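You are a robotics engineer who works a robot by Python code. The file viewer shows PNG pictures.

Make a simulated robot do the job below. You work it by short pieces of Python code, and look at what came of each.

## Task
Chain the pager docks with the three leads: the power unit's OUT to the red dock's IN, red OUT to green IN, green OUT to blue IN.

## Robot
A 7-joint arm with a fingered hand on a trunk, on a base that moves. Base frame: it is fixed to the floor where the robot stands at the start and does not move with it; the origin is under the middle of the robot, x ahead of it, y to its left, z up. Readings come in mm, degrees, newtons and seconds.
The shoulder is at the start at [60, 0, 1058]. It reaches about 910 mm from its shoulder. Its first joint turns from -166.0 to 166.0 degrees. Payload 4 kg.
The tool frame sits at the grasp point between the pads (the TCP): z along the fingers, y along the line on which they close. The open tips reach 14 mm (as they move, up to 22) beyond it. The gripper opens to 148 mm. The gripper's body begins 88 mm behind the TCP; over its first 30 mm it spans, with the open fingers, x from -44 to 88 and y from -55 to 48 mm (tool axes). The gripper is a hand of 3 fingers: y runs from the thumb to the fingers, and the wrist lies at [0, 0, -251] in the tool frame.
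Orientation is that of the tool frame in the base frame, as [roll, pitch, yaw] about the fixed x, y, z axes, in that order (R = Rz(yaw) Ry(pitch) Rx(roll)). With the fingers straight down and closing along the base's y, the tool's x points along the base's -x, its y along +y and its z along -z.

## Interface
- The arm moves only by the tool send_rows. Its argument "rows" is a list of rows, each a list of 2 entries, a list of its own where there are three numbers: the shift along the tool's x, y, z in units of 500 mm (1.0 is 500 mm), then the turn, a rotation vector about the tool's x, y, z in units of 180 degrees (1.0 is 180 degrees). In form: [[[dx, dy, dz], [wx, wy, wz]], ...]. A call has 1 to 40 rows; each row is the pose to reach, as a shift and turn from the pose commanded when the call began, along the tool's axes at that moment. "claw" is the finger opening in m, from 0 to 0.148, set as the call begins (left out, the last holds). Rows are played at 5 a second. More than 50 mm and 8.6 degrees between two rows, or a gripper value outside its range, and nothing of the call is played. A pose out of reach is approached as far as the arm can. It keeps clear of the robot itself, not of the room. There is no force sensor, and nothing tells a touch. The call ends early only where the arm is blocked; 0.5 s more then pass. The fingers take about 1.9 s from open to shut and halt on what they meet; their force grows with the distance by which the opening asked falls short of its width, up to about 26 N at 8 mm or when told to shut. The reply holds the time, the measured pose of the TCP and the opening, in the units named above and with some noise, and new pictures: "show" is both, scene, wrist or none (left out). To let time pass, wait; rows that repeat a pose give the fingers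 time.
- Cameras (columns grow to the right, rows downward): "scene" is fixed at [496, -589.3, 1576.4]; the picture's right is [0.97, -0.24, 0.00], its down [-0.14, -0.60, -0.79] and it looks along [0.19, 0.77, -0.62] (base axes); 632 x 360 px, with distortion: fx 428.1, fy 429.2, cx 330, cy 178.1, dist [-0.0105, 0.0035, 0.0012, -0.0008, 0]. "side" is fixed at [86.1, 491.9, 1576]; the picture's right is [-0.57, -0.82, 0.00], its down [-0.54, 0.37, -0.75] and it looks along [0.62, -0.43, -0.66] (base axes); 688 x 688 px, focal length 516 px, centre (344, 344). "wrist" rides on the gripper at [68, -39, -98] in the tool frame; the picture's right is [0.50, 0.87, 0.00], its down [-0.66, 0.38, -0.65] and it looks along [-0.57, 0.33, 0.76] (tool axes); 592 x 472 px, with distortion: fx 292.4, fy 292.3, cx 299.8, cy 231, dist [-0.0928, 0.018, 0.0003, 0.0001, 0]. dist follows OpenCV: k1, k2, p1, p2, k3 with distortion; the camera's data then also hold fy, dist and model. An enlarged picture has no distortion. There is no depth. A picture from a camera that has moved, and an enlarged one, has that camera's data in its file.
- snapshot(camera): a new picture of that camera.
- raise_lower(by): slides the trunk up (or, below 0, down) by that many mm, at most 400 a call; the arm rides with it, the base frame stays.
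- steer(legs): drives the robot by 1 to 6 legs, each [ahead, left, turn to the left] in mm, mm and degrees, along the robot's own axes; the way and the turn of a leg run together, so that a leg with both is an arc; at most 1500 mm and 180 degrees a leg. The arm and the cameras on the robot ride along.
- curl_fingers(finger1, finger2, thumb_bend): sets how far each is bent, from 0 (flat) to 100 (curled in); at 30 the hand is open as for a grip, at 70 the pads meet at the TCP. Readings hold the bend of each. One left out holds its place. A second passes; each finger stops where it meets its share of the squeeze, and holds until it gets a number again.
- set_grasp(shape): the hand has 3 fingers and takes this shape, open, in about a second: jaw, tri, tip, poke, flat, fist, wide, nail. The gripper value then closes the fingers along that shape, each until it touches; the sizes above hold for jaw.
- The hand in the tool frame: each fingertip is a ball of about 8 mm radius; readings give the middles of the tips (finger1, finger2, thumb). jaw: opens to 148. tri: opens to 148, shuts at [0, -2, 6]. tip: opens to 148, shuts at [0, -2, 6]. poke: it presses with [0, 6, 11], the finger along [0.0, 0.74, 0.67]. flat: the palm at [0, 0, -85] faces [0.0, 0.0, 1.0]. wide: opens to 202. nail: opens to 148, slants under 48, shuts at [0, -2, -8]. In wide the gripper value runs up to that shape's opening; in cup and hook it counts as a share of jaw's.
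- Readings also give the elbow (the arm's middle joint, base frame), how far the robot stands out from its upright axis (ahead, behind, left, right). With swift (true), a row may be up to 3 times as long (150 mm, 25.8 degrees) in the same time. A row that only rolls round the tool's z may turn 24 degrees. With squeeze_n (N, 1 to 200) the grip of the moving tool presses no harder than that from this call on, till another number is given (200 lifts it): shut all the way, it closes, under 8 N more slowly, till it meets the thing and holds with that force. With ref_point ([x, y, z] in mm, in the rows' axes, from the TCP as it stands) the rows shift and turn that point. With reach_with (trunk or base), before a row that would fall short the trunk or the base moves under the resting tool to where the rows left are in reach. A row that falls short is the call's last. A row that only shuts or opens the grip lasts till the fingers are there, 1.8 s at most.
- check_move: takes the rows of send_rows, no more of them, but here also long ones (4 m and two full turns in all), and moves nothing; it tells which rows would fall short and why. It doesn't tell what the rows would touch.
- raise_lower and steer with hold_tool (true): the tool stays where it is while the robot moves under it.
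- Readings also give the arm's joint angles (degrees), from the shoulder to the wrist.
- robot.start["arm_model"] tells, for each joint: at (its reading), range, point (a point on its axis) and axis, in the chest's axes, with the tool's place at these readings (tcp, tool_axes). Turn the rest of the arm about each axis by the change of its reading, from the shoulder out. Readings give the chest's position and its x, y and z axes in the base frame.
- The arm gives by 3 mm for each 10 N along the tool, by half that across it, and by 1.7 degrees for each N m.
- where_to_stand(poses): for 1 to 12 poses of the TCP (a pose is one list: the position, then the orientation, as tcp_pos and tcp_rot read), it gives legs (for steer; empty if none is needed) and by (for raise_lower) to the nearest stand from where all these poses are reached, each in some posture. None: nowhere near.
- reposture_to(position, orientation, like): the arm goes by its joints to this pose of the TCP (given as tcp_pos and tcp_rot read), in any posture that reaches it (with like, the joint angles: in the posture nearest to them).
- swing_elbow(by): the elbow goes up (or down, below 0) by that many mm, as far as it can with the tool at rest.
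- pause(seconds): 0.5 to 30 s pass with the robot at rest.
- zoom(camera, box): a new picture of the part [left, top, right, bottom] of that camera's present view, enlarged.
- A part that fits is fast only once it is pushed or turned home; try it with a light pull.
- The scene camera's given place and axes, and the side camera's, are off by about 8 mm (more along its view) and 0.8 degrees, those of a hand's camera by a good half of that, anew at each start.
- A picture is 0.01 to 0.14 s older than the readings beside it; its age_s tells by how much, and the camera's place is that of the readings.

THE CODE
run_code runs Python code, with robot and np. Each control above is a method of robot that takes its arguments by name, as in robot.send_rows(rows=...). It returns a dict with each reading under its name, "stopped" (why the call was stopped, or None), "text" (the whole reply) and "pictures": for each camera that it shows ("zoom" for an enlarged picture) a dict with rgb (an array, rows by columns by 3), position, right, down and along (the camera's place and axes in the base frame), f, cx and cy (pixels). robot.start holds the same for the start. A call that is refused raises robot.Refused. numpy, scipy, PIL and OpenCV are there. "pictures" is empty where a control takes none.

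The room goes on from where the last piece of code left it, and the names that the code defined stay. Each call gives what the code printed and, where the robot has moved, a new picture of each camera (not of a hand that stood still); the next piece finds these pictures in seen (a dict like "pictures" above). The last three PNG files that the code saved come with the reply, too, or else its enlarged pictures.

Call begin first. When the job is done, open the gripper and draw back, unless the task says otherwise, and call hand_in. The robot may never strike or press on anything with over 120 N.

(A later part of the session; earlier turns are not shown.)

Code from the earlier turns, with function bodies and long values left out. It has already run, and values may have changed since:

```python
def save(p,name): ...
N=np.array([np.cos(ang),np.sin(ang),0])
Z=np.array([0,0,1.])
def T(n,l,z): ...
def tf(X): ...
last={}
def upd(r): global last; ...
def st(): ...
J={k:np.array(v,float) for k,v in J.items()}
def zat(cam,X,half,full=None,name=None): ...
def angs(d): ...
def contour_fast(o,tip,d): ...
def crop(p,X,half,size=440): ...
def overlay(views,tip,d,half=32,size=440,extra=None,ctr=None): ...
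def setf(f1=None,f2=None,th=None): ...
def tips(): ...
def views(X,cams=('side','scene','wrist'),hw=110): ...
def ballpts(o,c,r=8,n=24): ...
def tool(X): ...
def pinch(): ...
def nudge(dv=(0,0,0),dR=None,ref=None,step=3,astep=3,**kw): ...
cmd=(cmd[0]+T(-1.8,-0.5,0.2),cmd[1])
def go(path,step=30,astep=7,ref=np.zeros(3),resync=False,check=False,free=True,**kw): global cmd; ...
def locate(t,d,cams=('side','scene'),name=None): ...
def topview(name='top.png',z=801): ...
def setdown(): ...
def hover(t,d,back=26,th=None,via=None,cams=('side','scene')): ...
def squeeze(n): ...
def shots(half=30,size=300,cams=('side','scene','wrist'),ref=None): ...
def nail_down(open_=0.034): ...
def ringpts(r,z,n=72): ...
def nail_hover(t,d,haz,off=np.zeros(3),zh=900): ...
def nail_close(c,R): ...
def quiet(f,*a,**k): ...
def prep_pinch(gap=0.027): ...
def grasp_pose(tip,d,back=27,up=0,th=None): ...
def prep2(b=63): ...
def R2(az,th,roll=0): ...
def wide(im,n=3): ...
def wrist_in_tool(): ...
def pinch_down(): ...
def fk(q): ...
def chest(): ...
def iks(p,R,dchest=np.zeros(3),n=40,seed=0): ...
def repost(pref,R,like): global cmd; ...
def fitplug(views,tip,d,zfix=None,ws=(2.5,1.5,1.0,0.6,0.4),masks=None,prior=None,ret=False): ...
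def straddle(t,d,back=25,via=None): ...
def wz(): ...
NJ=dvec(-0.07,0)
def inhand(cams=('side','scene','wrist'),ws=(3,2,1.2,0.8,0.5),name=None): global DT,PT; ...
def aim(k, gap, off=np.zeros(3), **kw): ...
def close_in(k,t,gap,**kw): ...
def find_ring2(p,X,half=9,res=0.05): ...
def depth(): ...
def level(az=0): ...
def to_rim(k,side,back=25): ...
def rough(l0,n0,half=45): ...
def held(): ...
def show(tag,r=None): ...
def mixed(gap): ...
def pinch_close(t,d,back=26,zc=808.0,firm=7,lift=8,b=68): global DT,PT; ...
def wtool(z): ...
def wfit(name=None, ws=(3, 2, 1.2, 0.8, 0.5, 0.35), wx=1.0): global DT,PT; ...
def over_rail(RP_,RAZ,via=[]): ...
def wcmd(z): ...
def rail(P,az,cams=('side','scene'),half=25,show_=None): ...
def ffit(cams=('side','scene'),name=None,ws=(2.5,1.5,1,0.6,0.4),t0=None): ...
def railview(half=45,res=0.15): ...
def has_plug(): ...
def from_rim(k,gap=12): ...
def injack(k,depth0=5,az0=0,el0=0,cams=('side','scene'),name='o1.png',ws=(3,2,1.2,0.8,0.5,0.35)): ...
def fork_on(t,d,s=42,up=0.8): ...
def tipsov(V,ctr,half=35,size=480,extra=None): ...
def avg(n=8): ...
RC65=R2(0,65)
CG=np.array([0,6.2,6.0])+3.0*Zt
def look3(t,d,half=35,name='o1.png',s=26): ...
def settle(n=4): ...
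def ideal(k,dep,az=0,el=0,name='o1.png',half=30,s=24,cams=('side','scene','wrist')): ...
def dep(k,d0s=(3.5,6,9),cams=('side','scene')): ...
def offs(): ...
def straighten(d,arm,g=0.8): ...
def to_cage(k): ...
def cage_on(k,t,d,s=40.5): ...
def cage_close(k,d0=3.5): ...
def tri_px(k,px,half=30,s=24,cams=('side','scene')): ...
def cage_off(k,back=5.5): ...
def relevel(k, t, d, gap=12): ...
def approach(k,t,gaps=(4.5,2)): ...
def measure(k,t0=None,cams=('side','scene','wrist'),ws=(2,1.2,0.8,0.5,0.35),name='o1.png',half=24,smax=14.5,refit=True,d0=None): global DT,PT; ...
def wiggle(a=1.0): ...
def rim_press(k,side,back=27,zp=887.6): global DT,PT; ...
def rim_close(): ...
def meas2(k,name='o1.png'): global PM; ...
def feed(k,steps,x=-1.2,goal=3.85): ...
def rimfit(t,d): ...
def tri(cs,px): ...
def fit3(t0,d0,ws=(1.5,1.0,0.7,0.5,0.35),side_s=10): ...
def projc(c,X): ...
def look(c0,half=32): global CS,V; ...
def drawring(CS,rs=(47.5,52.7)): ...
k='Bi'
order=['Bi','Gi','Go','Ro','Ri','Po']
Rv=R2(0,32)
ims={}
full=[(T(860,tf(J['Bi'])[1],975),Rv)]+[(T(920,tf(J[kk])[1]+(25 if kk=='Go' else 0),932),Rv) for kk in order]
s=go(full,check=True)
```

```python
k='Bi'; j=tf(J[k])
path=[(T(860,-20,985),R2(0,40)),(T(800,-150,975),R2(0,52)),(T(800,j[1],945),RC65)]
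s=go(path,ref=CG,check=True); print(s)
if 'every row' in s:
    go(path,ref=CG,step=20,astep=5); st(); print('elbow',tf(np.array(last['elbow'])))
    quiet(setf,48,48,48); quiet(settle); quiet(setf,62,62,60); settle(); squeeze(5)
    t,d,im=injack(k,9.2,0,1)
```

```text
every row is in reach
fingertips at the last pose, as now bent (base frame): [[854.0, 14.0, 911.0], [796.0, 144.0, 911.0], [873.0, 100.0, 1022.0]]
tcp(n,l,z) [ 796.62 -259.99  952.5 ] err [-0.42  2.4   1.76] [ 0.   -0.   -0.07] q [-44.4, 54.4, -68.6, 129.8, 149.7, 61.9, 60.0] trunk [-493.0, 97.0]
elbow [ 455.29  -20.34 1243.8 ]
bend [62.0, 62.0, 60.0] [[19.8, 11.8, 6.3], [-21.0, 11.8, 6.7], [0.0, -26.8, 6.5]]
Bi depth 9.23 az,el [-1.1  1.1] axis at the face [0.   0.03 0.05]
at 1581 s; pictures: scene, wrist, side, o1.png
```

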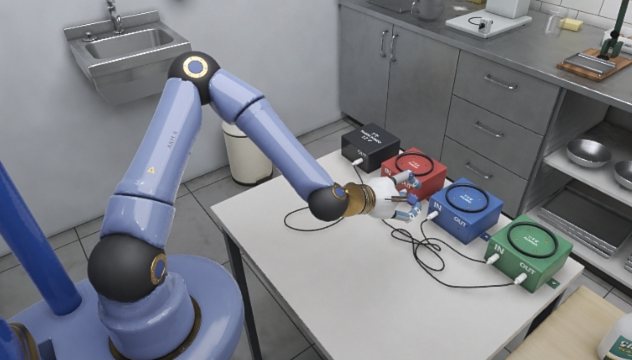

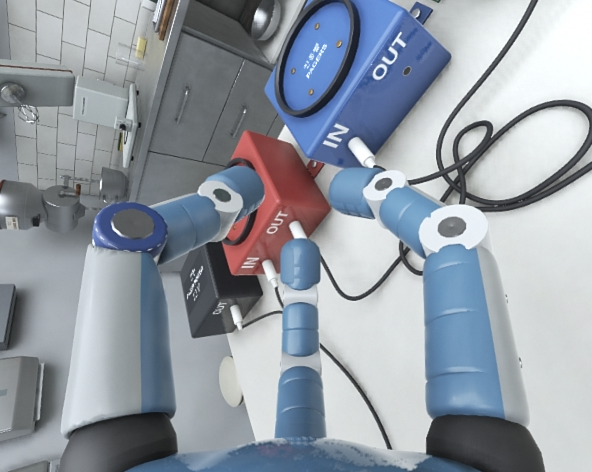

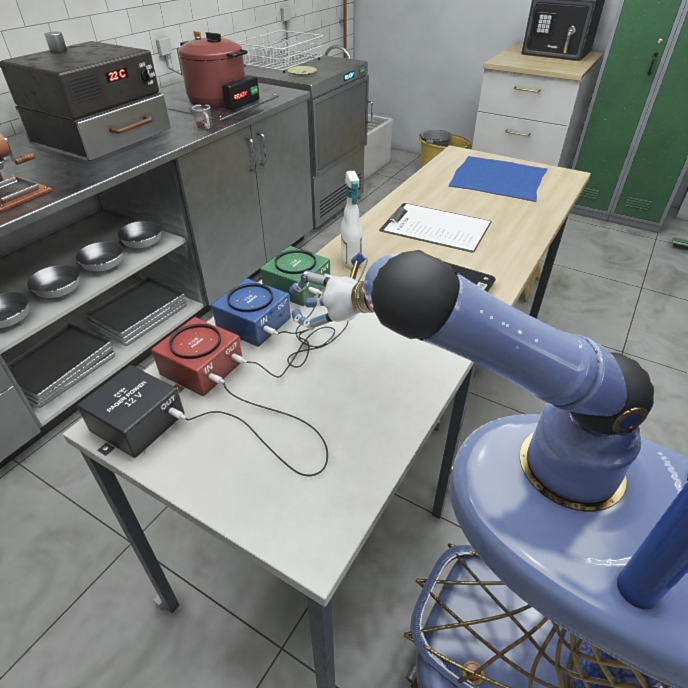

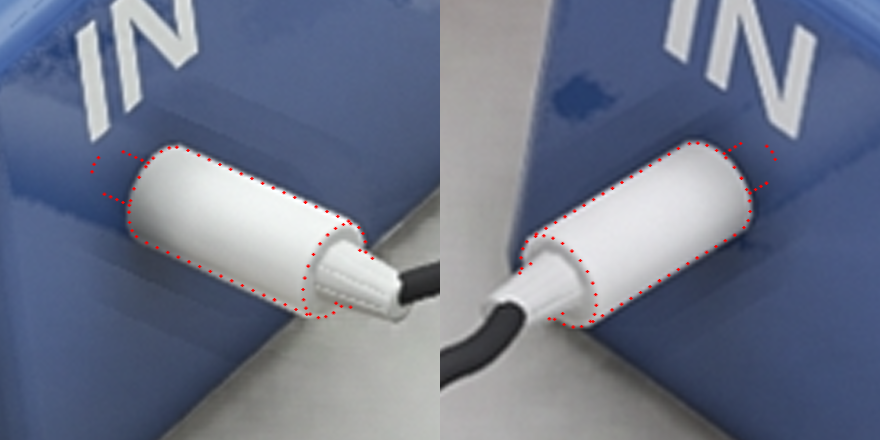

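```python
go([(T(830,j[1],890),RC65)],ref=CG,step=12)
cage_on(k,t,d,s=40)
cage_close(k,9.2); print([tf(cmd[0]+cmd[1]@np.array(x)-J[k]) for x in last['fingertips']])
```

```text
every row is in reach
fingertips at the last pose, as now bent (base frame): [[913.0, 97.0, 829.0], [897.0, 133.0, 828.0], [920.0, 122.0, 863.0]]
tcp(n,l,z) [ 873.12 -262.74  841.9 ] err [ 0.56 -0.15  0.47] [ 0.07  0.2  -0.17] q [-34.6, 72.8, -56.4, 110.9, 163.8, 59.3, 60.6] trunk [-493.0, 97.0]
bend [68.0, 68.0, 66.0] [[10.2, 6.1, 5.8], [-9.7, 6.3, 5.9], [0.3, -14.6, 5.4]]
bend [68.0, 68.0, 68.0] [[11.2, 5.4, 6.0], [-10.6, 6.5, 6.5], [-0.2, -11.8, 6.4]]
tcp(n,l,z) [ 872.47 -263.22  841.5 ] err [-0.35 -0.07 -0.34] [-0.1 -0.1  0.2] q [-34.5, 72.9, -56.4, 110.9, 163.8, 59.8, 60.3] trunk [-493.0, 97.0]
[array([-29.96, -11.16,  -2.27]), array([-29.97,  10.64,  -3.48]), array([-22.33,   0.24,  13.14])]
at 1594 s; pictures: scene, wrist, side, o1.png
```

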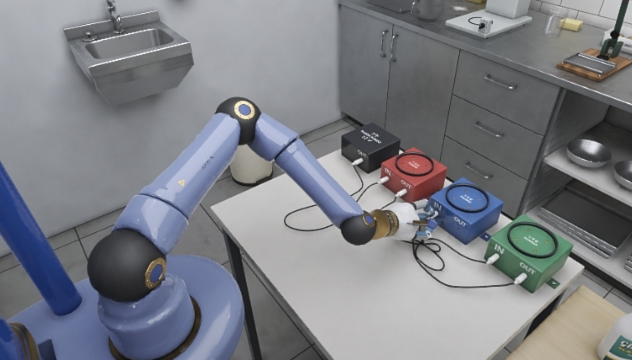

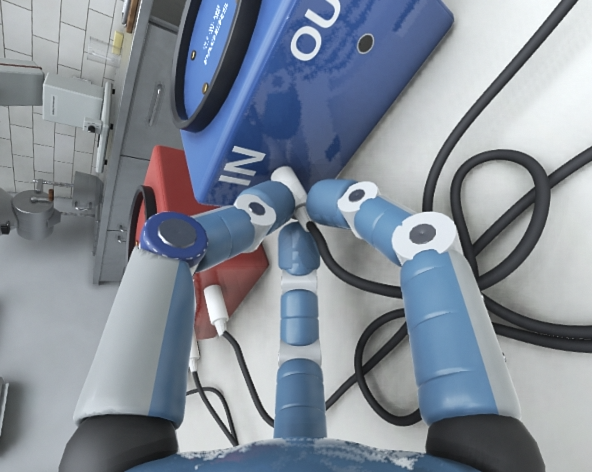

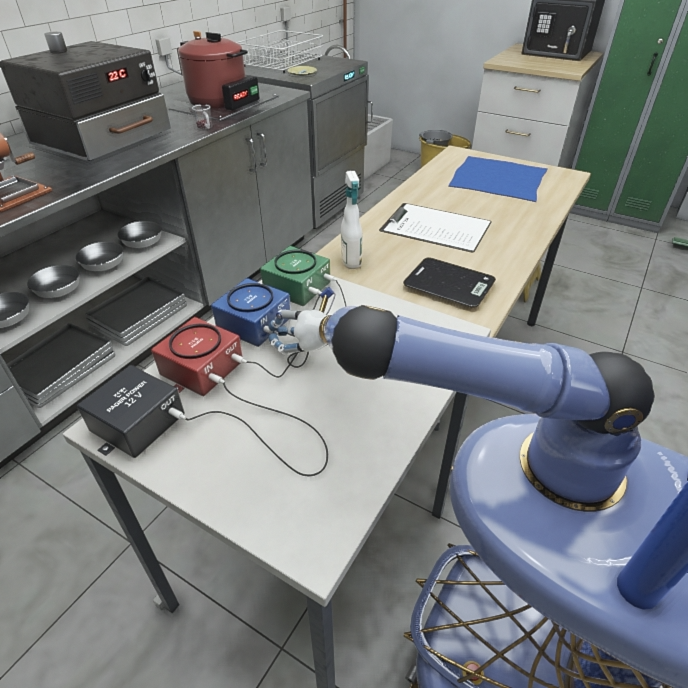

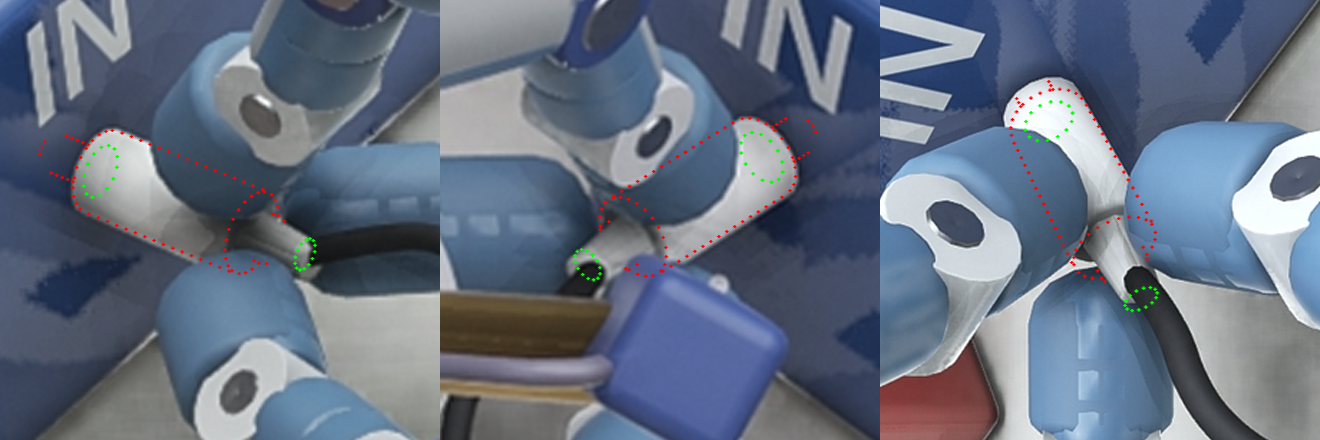

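```python
def repress(k,dz=1.6,push=6.5):
    nudge(Z*dz+N*1,ref=CG,free=False,step=1.2,squeeze_n=26); setf(69.2,69.2,68.6)
    nudge(N*push,ref=CG,free=False,step=1.1); upd(robot.pause(seconds=1.0)); st(); print(last['bend'],last['fingertips'])
    a=ideal(k,9.5,name=None)
    nudge(-N*(push-1.5),ref=CG,free=False,step=1.1); upd(robot.pause(seconds=0.5)); st()
    b=ideal(k,9.5,name=None)
    setf(68.4,68.4,67.6); setf(67,67,66); quiet(setf,61,61,60); settle()
    c=ideal(k,9.5,name=None)
    p=cmd[0]+cmd[1]@CG
    go([(p+Z*15-N*3,RC65),(p+Z*45-N*40,RC65),(p+Z*80-N*80,RC65)],ref=CG,step=10); st()
    save(np.vstack([a,b,c]),'o2.png')
    return injack(k,9.4,0,0)
t,d,im=repress(k)
```

```text
bend [69.0, 69.0, 68.0] tips [[9.4, 4.6, 5.7], [-9.0, 3.3, 5.8], [-0.2, -11.8, 6.4]]
off by [-5.14 -1.61  0.56] 0.2 None
tcp(n,l,z) [ 874.56 -264.92  843.8 ] err [-5.76 -1.77  0.36] [-0.   0.1  0.2] q [-34.1, 72.6, -56.3, 110.1, 163.1, 59.0, 60.5] trunk [-493.0, 97.0]
[68.0, 68.0, 68.0] [[8.5, 5.2, 6.2], [-8.9, 6.6, 6.0], [-0.2, -11.8, 6.4]]
tcp(n,l,z) [ 874.12 -262.21  843.4 ] err [-1.19  0.94 -0.04] [-0.  -0.   0.2] q [-34.2, 72.5, -56.3, 110.6, 163.3, 59.3, 60.3] trunk [-493.0, 97.0]
bend [67.0, 67.0, 67.0] tips [[11.5, 5.3, 6.7], [-11.0, 5.7, 7.0], [0.0, -14.2, 6.0]]
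bend [67.0, 67.0, 66.0] tips [[11.4, 7.0, 6.5], [-12.0, 7.0, 5.5], [-0.3, -15.5, 5.4]]
bend [61.0, 61.0, 60.0] [[20.1, 12.3, 5.9], [-20.3, 11.8, 5.9], [0.0, -25.9, 5.6]]
tcp(n,l,z) [ 795.06 -262.03  922.8 ] err [-0.19  0.84 -0.48] [ 0.   -0.07  0.07] q [-42.6, 59.2, -65.7, 129.9, 154.3, 65.5, 58.8] trunk [-493.0, 97.0]
Bi depth 9.39 az,el [-0.   0.3] axis at the face [-0.   -0.04  0.02]
at 1607 s; pictures: scene, wrist, side, o2.png, o1.png
```

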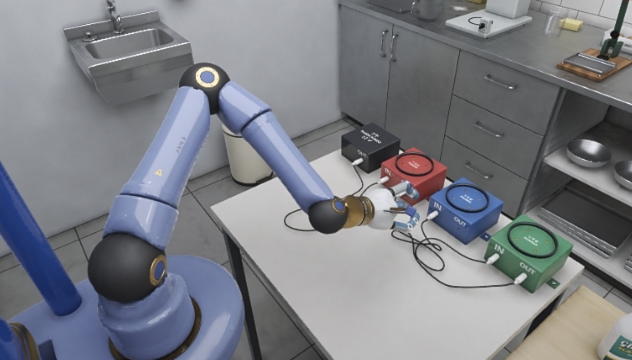

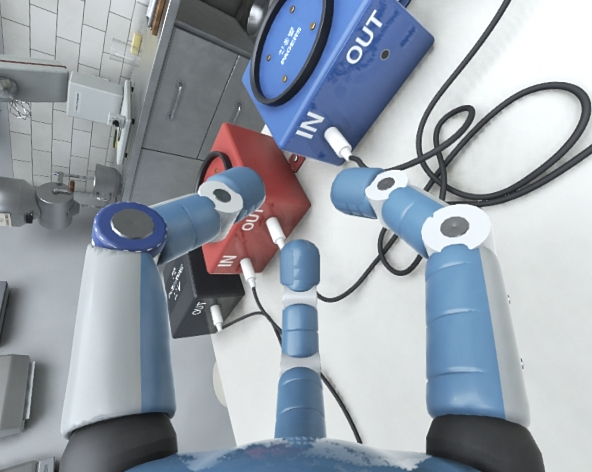

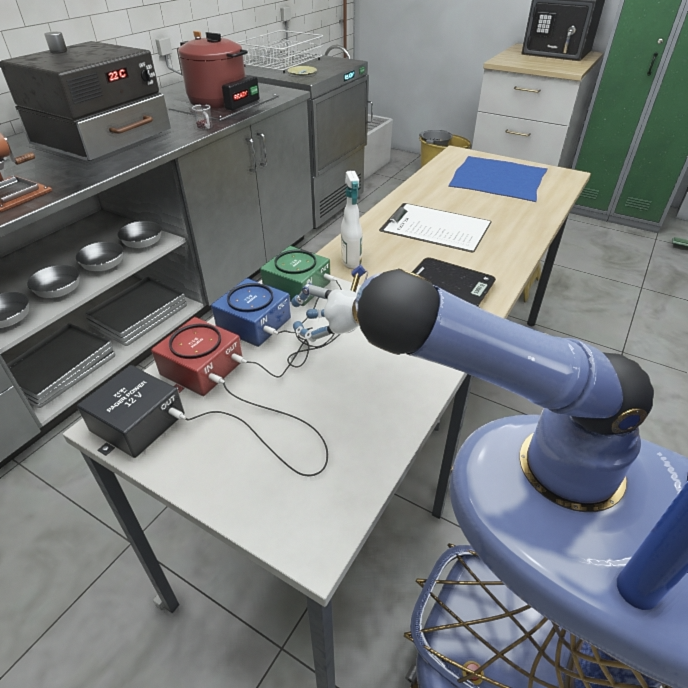

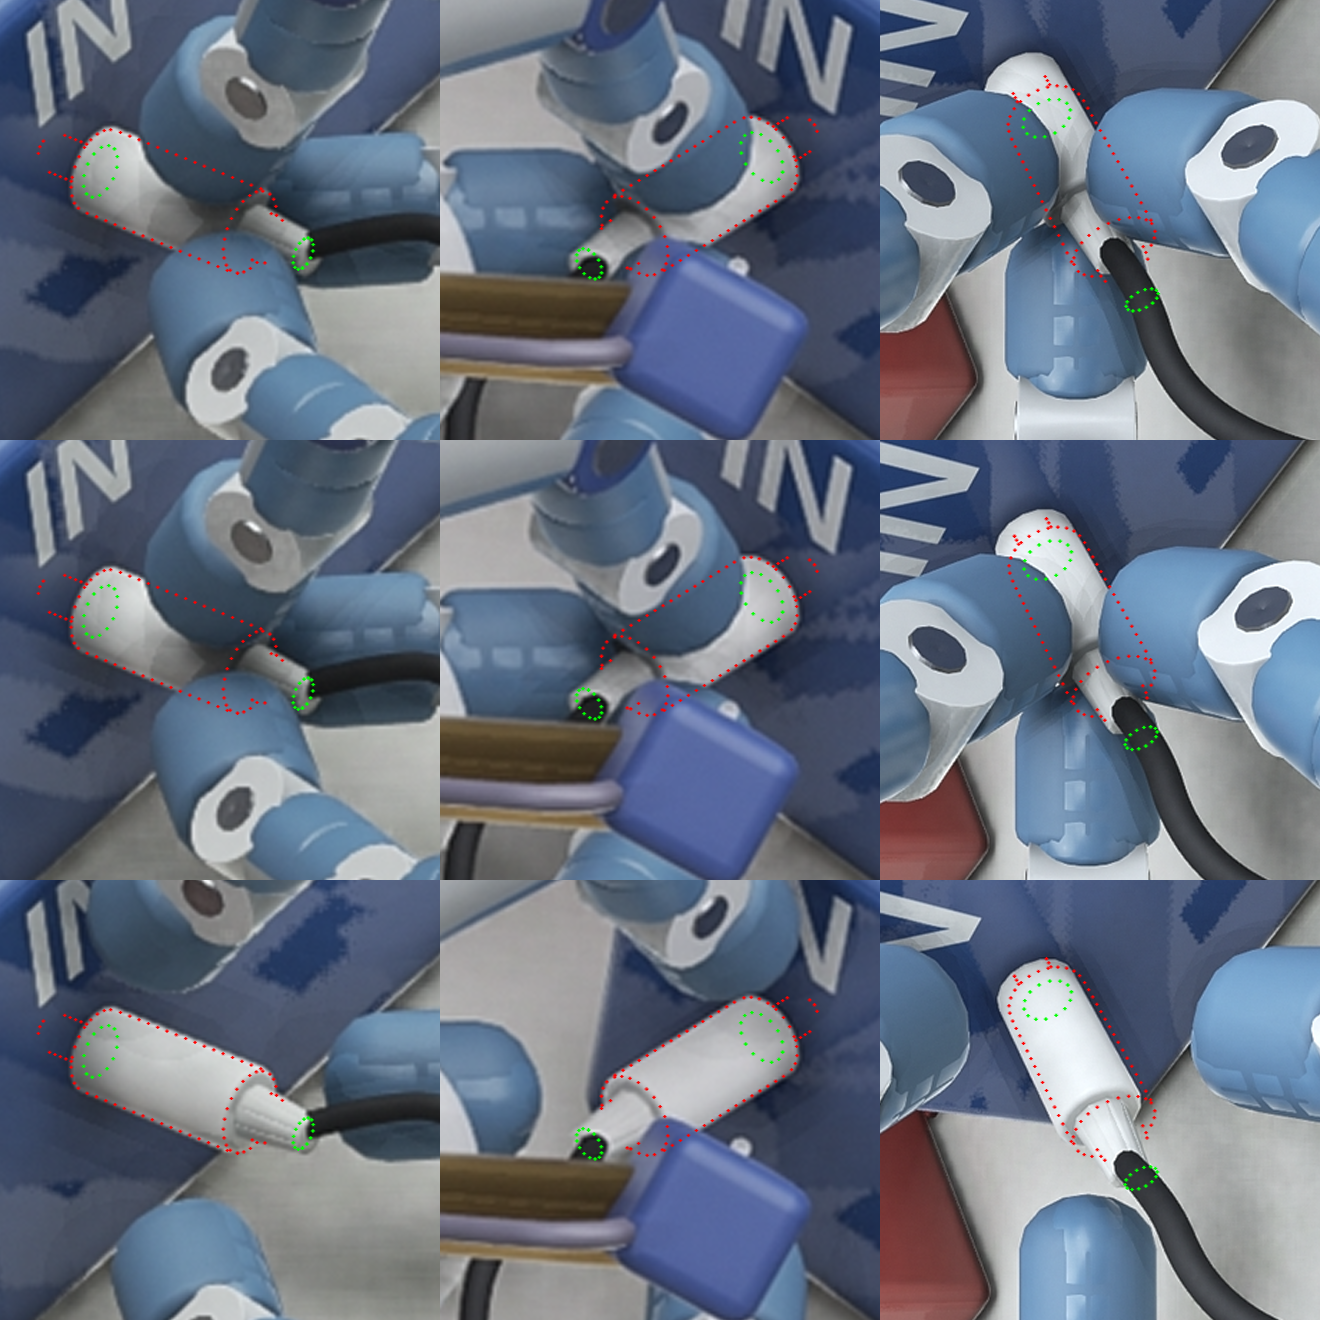

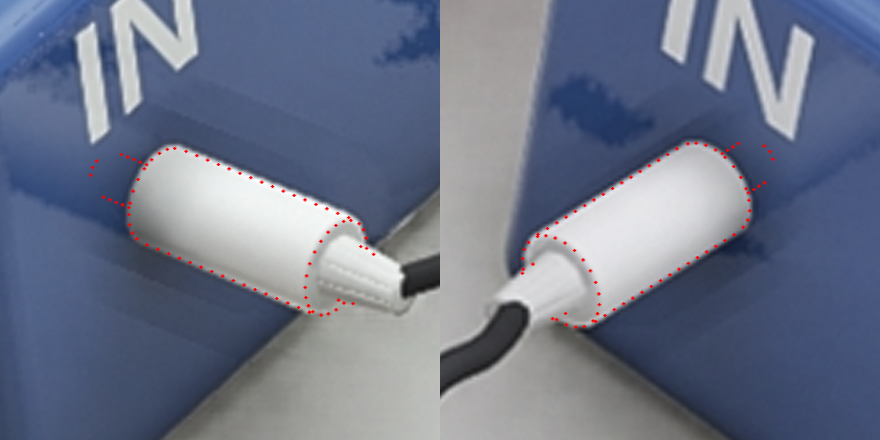

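```python
k='Ri'; j=tf(J[k])
path=[(T(800,-170,925),RC65),(T(800,j[1],915),RC65),(T(830,j[1],890),RC65)]
s=go(path+[(J[k]-NJ*24,RC65)],ref=CG,check=True); print(s)
if 'every row' in s:
    go(path[:2],ref=CG,step=20); quiet(setf,48,48); quiet(settle); quiet(setf,62,62,60); settle(); squeeze(5)
    t,d,im=injack(k,9.2,0,0,name='o2.png')
    if abs((t-J[k])@NJ-9.2)<0.5:
        go(path[2:],ref=CG,step=12)
        cage_on(k,t,d,s=40)
        cage_close(k,9.2); print([tf(cmd[0]+cmd[1]@np.array(x)-J[k]) for x in last['fingertips']])
```

```text
every row is in reach
fingertips at the last pose, as now bent (base frame): [[846.0, 263.0, 829.0], [829.0, 301.0, 829.0], [852.0, 288.0, 863.0]]
bend [62.0, 62.0, 60.0] [[20.2, 12.2, 5.4], [-19.7, 9.9, 6.3], [0.0, -25.9, 5.6]]
Ri depth 9.23 az,el [ 0.5 -0.1] axis at the face [0.   0.02 0.04]
every row is in reach
fingertips at the last pose, as now bent (base frame): [[840.0, 261.0, 829.0], [824.0, 297.0, 830.0], [846.0, 285.0, 863.0]]
tcp(n,l,z) [872.12 -83.55 844.  ] err [-0.32 -0.04  1.37] [ 0.   -0.07  0.07] q [-67.8, 88.3, -75.5, 111.1, 162.2, 42.8, 95.9] trunk [-464.0, 126.0]
bend [68.0, 67.0, 66.0] [[10.0, 5.7, 6.3], [-10.5, 5.1, 5.7], [0.6, -14.9, 5.9]]
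bend [68.0, 67.0, 68.0] [[11.0, 6.7, 5.9], [-10.5, 5.1, 5.7], [-0.3, -12.3, 5.8]]
tcp(n,l,z) [871.87 -84.09 842.6 ] err [-1.17 -0.86  0.58] [ 0.  -0.1  0.1] q [-67.6, 88.4, -75.4, 110.9, 162.3, 42.8, 95.8] trunk [-464.0, 126.0]
[array([-30.6 , -10.96,  -3.41]), array([-30.11,  10.54,  -1.88]), array([-22.66,   0.34,  13.85])]
at 1626 s; pictures: scene, wrist, side, o2.png, o1.png
```

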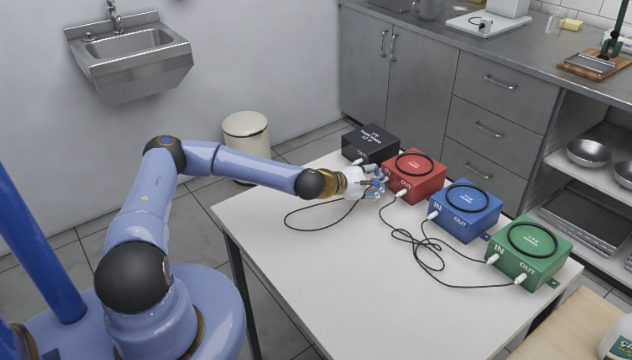

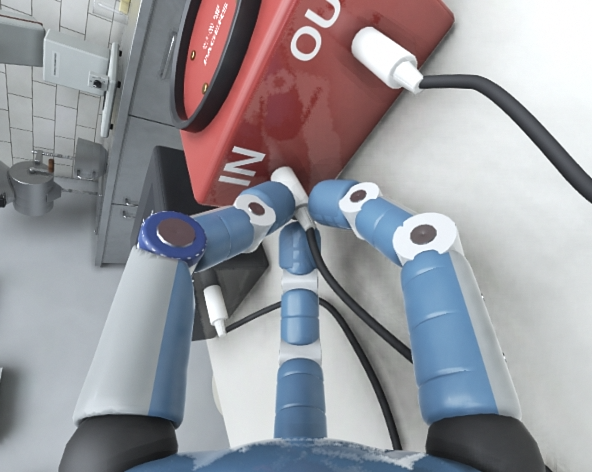

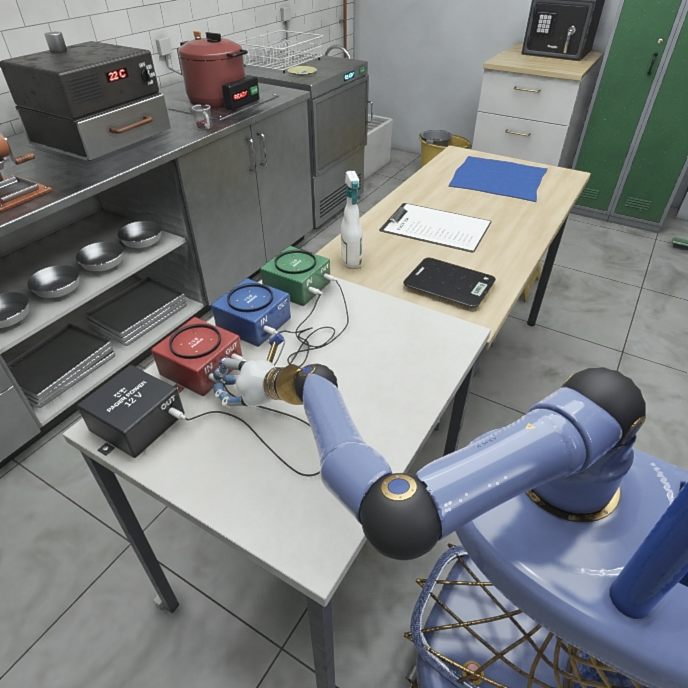

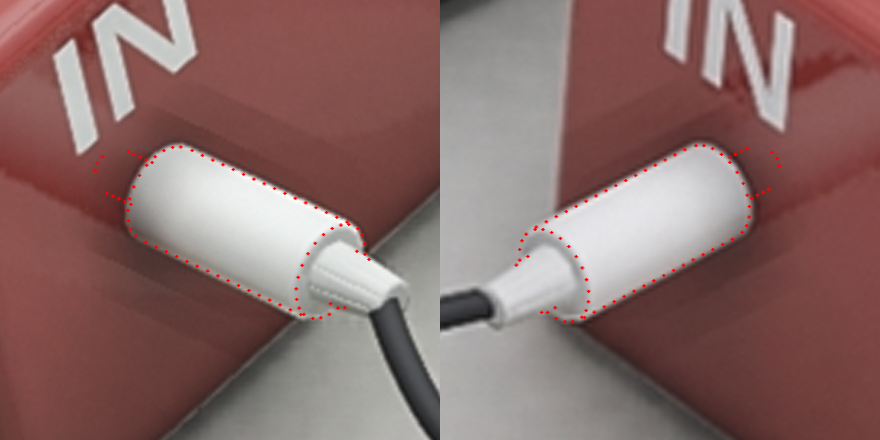

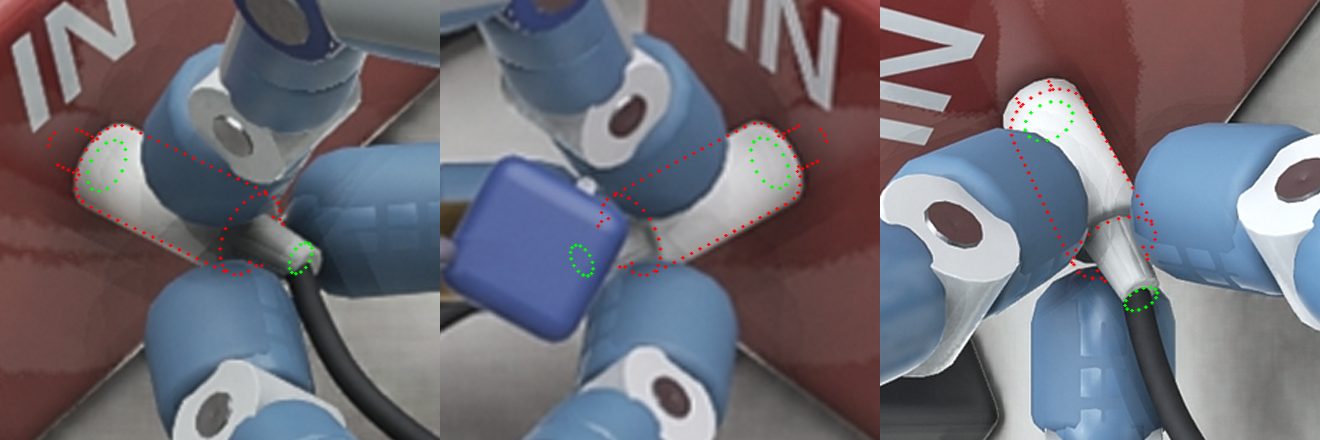

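```python
t,d,im=repress(k)
```

```text
bend [68.0, 69.0, 67.0] tips [[8.6, 3.9, 7.1], [-9.6, 3.7, 6.2], [0.2, -12.4, 6.0]]
off by [-5.57  0.94  0.78] 0.3 None
tcp(n,l,z) [875.1  -82.25 844.5 ] err [-5.44  0.99  0.88] [-0.1  0.2  0.2] q [-67.1, 87.6, -75.3, 110.2, 161.2, 42.4, 95.9] trunk [-464.0, 126.0]
[68.0, 68.0, 69.0] [[9.9, 6.8, 6.1], [-9.6, 6.0, 6.7], [0.3, -10.9, 6.5]]
tcp(n,l,z) [875.89 -82.7  843.3 ] err [ 0.34  0.53 -0.32] [-0.1 -0.1  0.2] q [-67.3, 87.8, -75.4, 110.5, 161.9, 42.5, 95.6] trunk [-464.0, 126.0]
bend [68.0, 68.0, 67.0] tips [[11.7, 5.7, 5.3], [-10.5, 6.1, 6.2], [-0.1, -13.7, 6.2]]
bend [67.0, 68.0, 66.0] tips [[9.9, 6.3, 6.9], [-9.7, 5.2, 6.6], [0.2, -16.1, 6.2]]
bend [61.0, 61.0, 61.0] [[20.9, 11.8, 5.3], [-22.5, 12.6, 5.9], [0.0, -26.0, 6.6]]
tcp(n,l,z) [797.16 -82.02 922.9 ] err [ 1.21  0.91 -0.54] [-0.07 -0.07  0.14] q [-79.3, 76.6, -82.7, 128.4, 152.6, 46.4, 94.2] trunk [-464.0, 126.0]
Ri depth 9.33 az,el [ 0.5 -0.1] axis at the face [0.   0.02 0.04]
at 1639 s; pictures: scene, wrist, side, o2.png, o1.png
```

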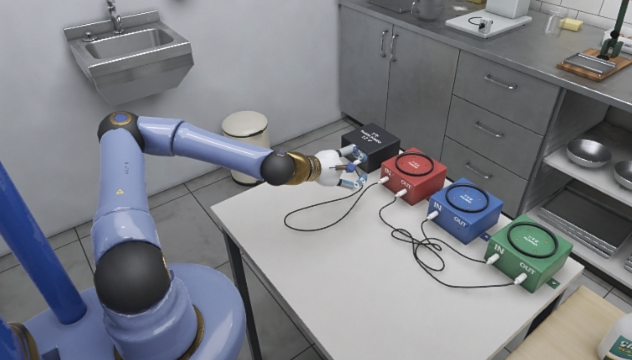

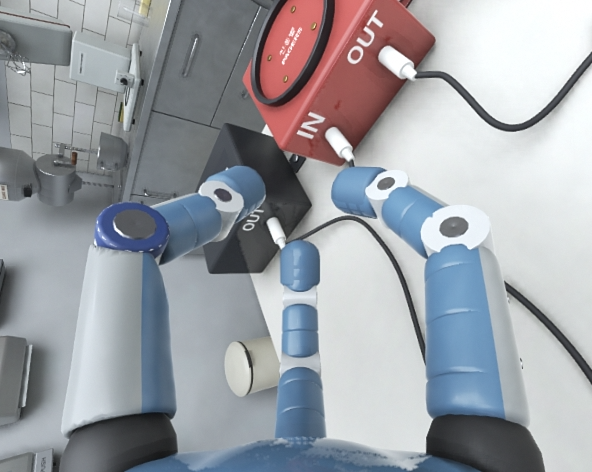

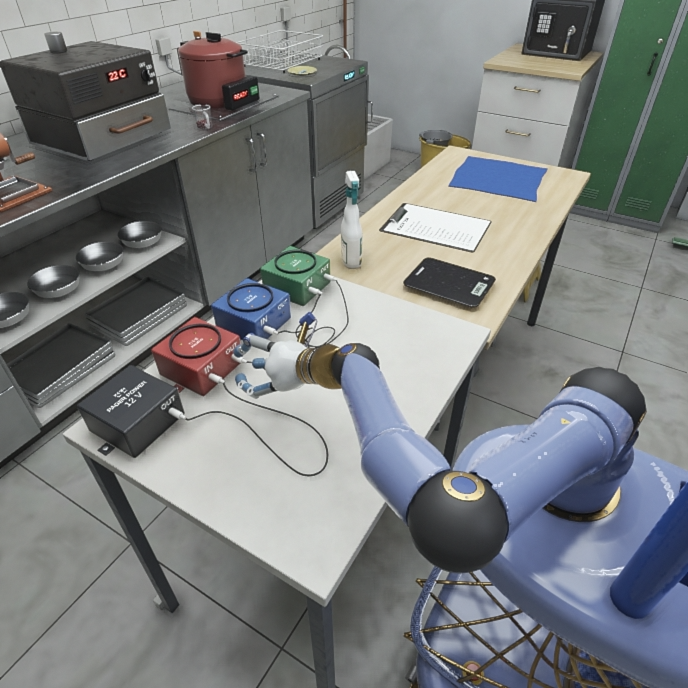

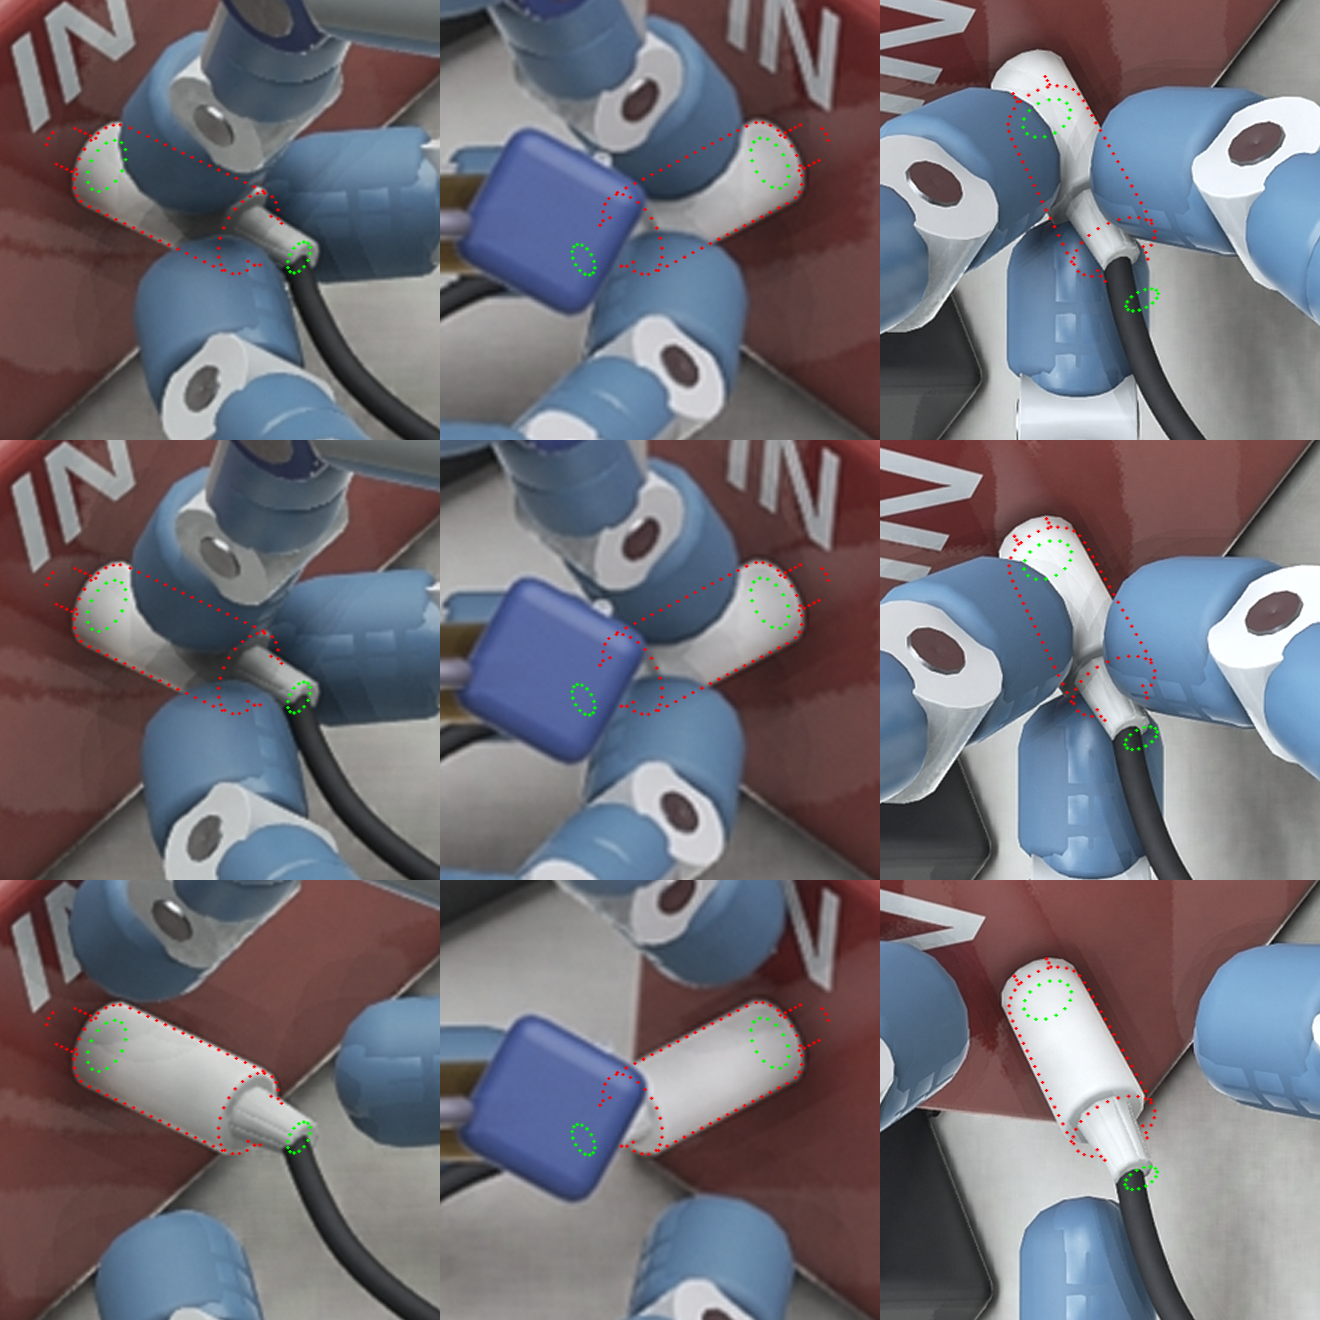

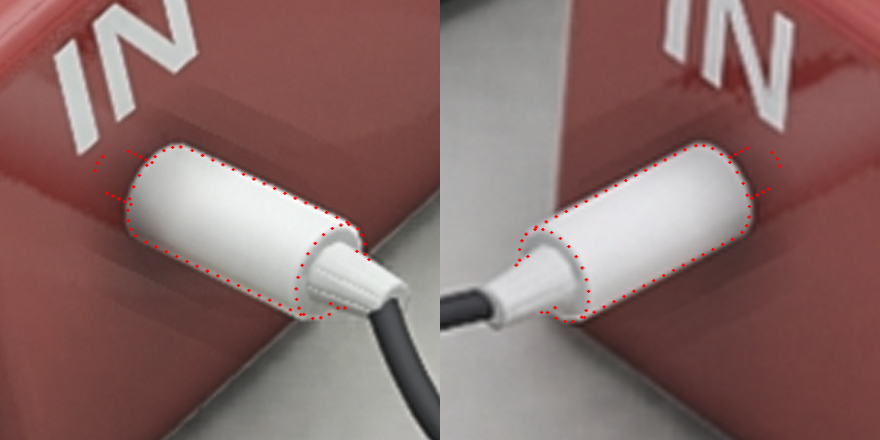

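```python
k='Go'; j=tf(J[k])
path=[(T(790,-120,980),R2(0,50)),(T(780,-300,1000),R2(0,45)),(T(780,-470,990),R2(0,50)),(T(800,j[1],920),RC65),(T(830,j[1],890),RC65)]
print(go(path[:2],ref=CG,check=True))
s=go(path+[(J[k]-NJ*24,RC65)],ref=CG,check=True); print(s)
if 'every row' in s:
    go(path[:3],ref=CG,step=20,astep=5); st(); print('elbow',tf(np.array(last['elbow'])))
    print(go(path[3:]+[(J[k]-NJ*24,RC65)],ref=CG,check=True))
```

```text
every row is in reach
fingertips at the last pose, as now bent (base frame): [[838.0, 22.0, 994.0], [821.0, 61.0, 994.0], [854.0, 52.0, 1020.0]]
every row is in reach
fingertips at the last pose, as now bent (base frame): [[1020.0, -131.0, 829.0], [1002.0, -91.0, 829.0], [1026.0, -105.0, 863.0]]
tcp(n,l,z) [ 776.84 -470.88  997.1 ] err [-1.33 -0.66  1.04] [-0.07  0.28  0.07] q [-12.6, 49.9, -76.1, 102.1, 104.1, 69.6, 82.9] trunk [-464.0, 126.0]
elbow [ 496.89 -168.58 1238.  ]
every row is in reach
fingertips at the last pose, as now bent (base frame): [[1021.0, -130.0, 828.0], [1003.0, -91.0, 828.0], [1027.0, -104.0, 864.0]]
at 1644 s; pictures: scene, wrist, side
```

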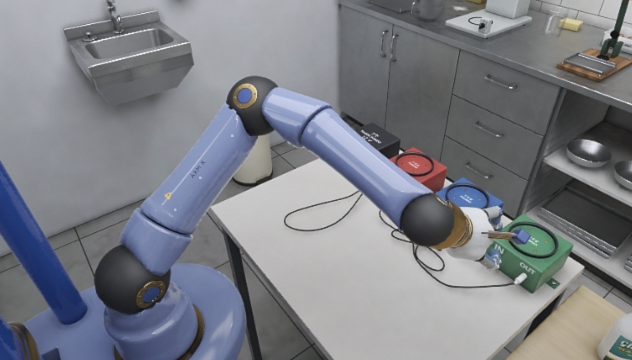

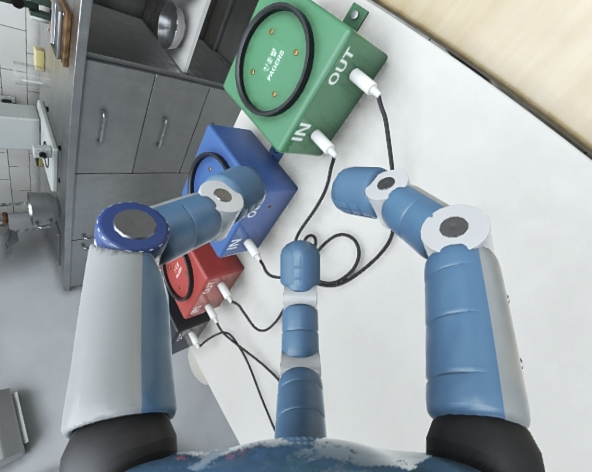

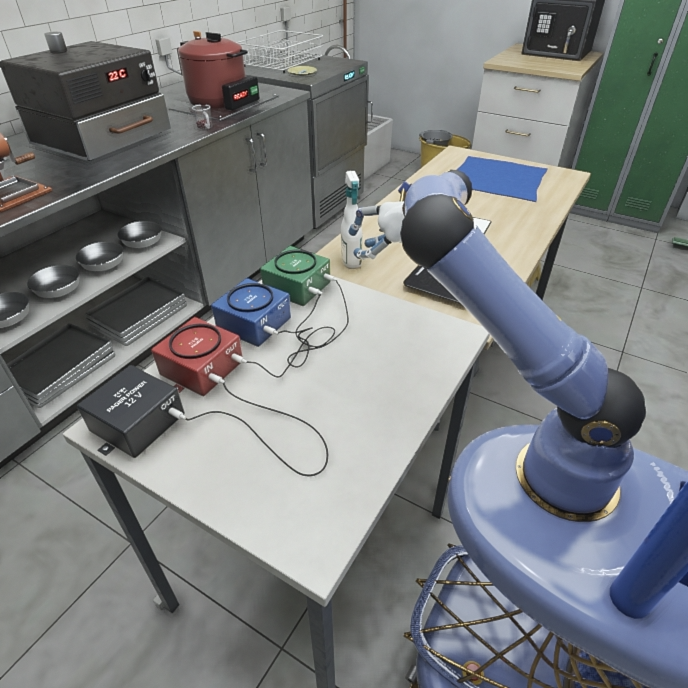

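```python
go(path[3:4],ref=CG,step=15,astep=4); st(); print('elbow',tf(np.array(last['elbow'])))
quiet(setf,48,48); quiet(settle); quiet(setf,62,62,60); settle(); squeeze(5)
t,d,im=injack(k,9.2,0,0,name='o2.png')
if abs((t-J[k])@NJ-9.2)<0.5:
    go(path[4:],ref=CG,step=12)
    cage_on(k,t,d,s=40); print('elbow',tf(np.array(last['elbow'])))
    cage_close(k,9.2); print([tf(cmd[0]+cmd[1]@np.array(x)-J[k]) for x in last['fingertips']])
```

```text
tcp(n,l,z) [ 795.8  -514.35  924.2 ] err [-1.04 -0.9  -0.72] [-0.14  0.   -0.14] q [1.3, 59.2, -60.7, 103.1, 130.8, 75.8, 61.2] trunk [-464.0, 126.0]
elbow [ 529.15 -230.12 1184.4 ]
bend [62.0, 62.0, 61.0] [[20.1, 12.0, 6.2], [-19.8, 11.2, 5.4], [0.6, -27.4, 6.3]]
Go depth 9.16 az,el [-0.5  0.7] axis at the face [-0.   -0.05  0.03]
every row is in reach
fingertips at the last pose, as now bent (base frame): [[1013.0, -131.0, 828.0], [998.0, -94.0, 829.0], [1020.0, -106.0, 864.0]]
tcp(n,l,z) [ 873.85 -512.87  842.3 ] err [1.29 0.08 0.98] [-0.07  0.   -0.14] q [4.2, 72.1, -53.7, 86.5, 140.1, 67.1, 63.0] trunk [-464.0, 126.0]
elbow [ 556.88 -246.52 1108.8 ]
bend [68.0, 68.0, 66.0] [[11.6, 5.8, 5.5], [-10.3, 5.8, 5.6], [0.2, -15.7, 5.5]]
bend [68.0, 67.0, 68.0] [[10.1, 4.8, 6.3], [-10.3, 5.8, 5.6], [0.5, -11.1, 6.8]]
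tcp(n,l,z) [ 873.17 -512.67  842.5 ] err [0.52 0.44 1.05] [-0.1  0.1  0.3] q [4.5, 72.1, -53.7, 86.1, 139.7, 67.5, 63.0] trunk [-464.0, 126.0]
[array([-29.44, -10.06,  -1.86]), array([-30.49,  10.34,  -2.47]), array([-22.26,  -0.46,  12.34])]
at 1663 s; pictures: scene, wrist, side, o2.png, o1.png
```

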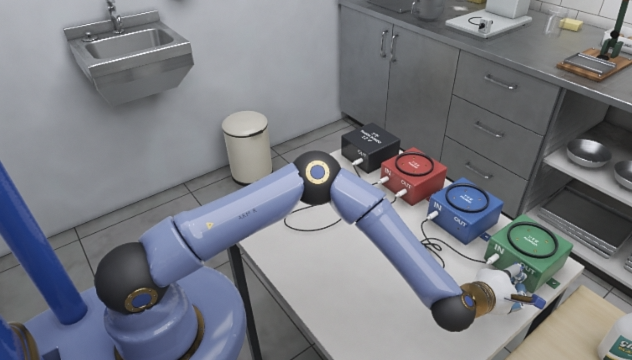

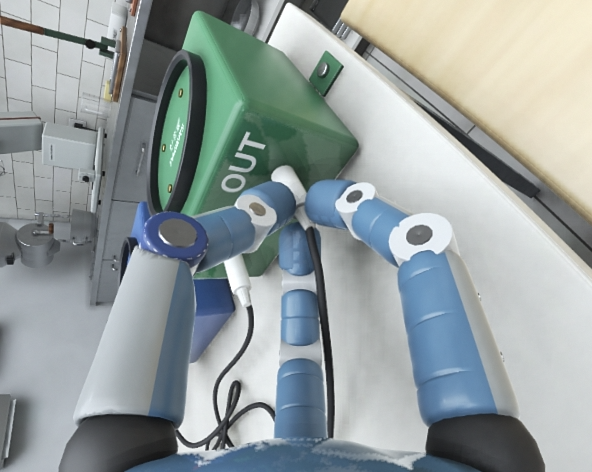

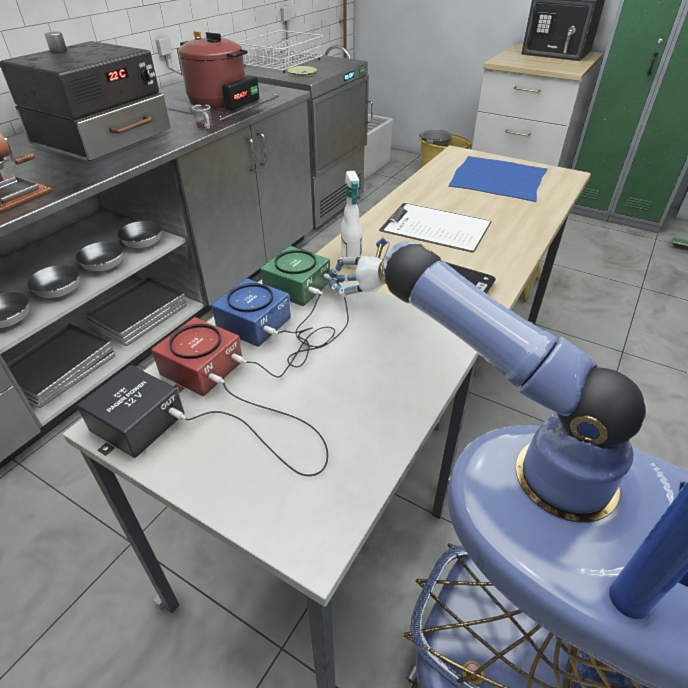

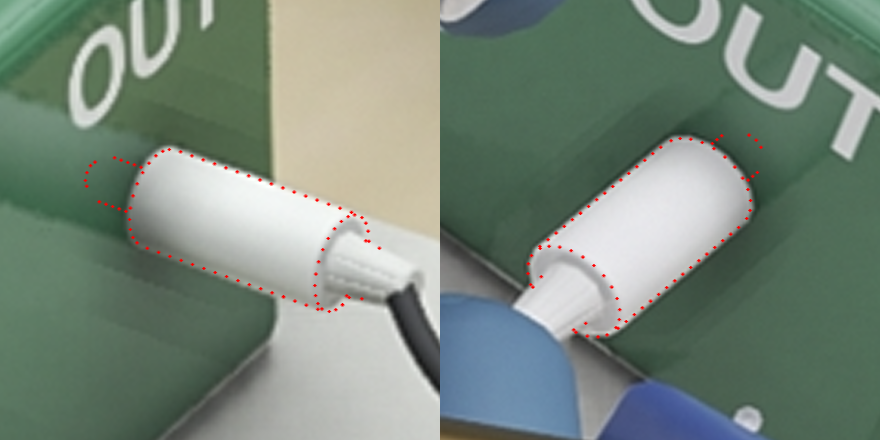

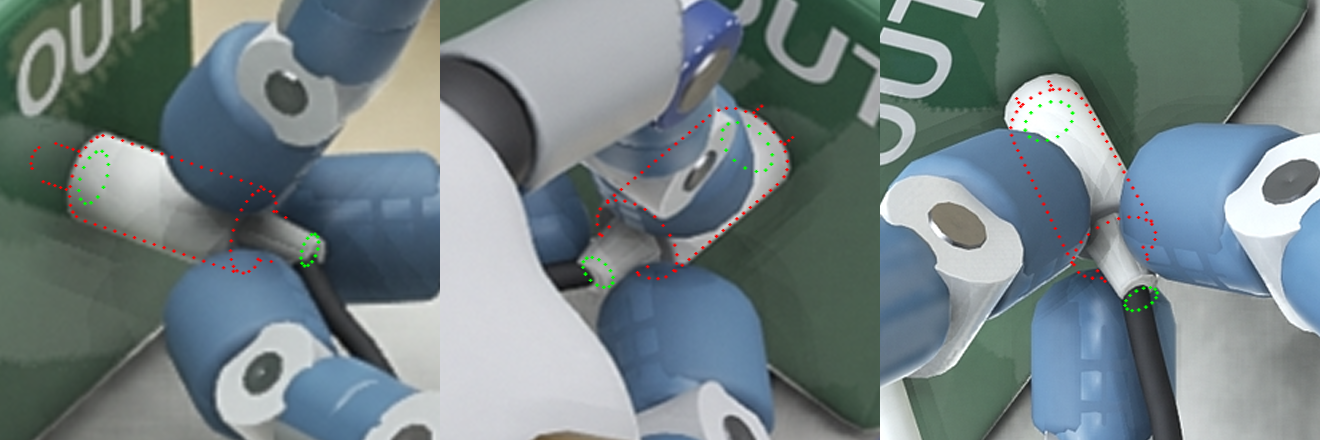

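```python
t,d,im=repress(k,dz=1.1,push=6.0)
```

```text
bend [68.0, 69.0, 68.0] tips [[11.5, 5.2, 5.9], [-6.9, 4.3, 6.1], [-0.1, -12.1, 6.5]]
tcp(n,l,z) [ 876.14 -515.09  841.8 ] err [-3.5  -1.98 -0.75] [-0.1  0.2  0.2] q [4.7, 72.2, -53.6, 85.0, 139.2, 66.6, 63.7] trunk [-464.0, 126.0]
[69.0, 67.0, 68.0] [[7.7, 5.9, 6.7], [-10.1, 5.7, 6.8], [-0.1, -12.1, 6.5]]
tcp(n,l,z) [ 873.95 -513.13  843.  ] err [-1.19 -0.02  0.45] [-0.1 -0.   0.4] q [4.7, 72.0, -53.4, 85.7, 139.4, 67.0, 63.1] trunk [-464.0, 126.0]
bend [68.0, 67.0, 67.0] tips [[10.5, 6.0, 6.2], [-11.0, 6.1, 6.1], [0.0, -14.2, 5.9]]
bend [67.0, 67.0, 66.0] tips [[10.9, 6.1, 6.7], [-11.7, 7.2, 5.9], [0.3, -16.1, 6.1]]
bend [61.0, 61.0, 60.0] [[20.8, 11.8, 6.0], [-20.3, 12.5, 5.8], [0.0, -25.3, 5.7]]
tcp(n,l,z) [ 795.26 -512.36  922.8 ] err [0.09 0.57 0.19] [-0.07 -0.07  0.28] q [1.4, 59.4, -60.6, 103.1, 130.8, 76.3, 60.9] trunk [-464.0, 126.0]
Go depth 9.18 az,el [-0.2 -0.3] axis at the face [-0.   -0.05  0.04]
at 1676 s; pictures: scene, wrist, side, o2.png, o1.png
```

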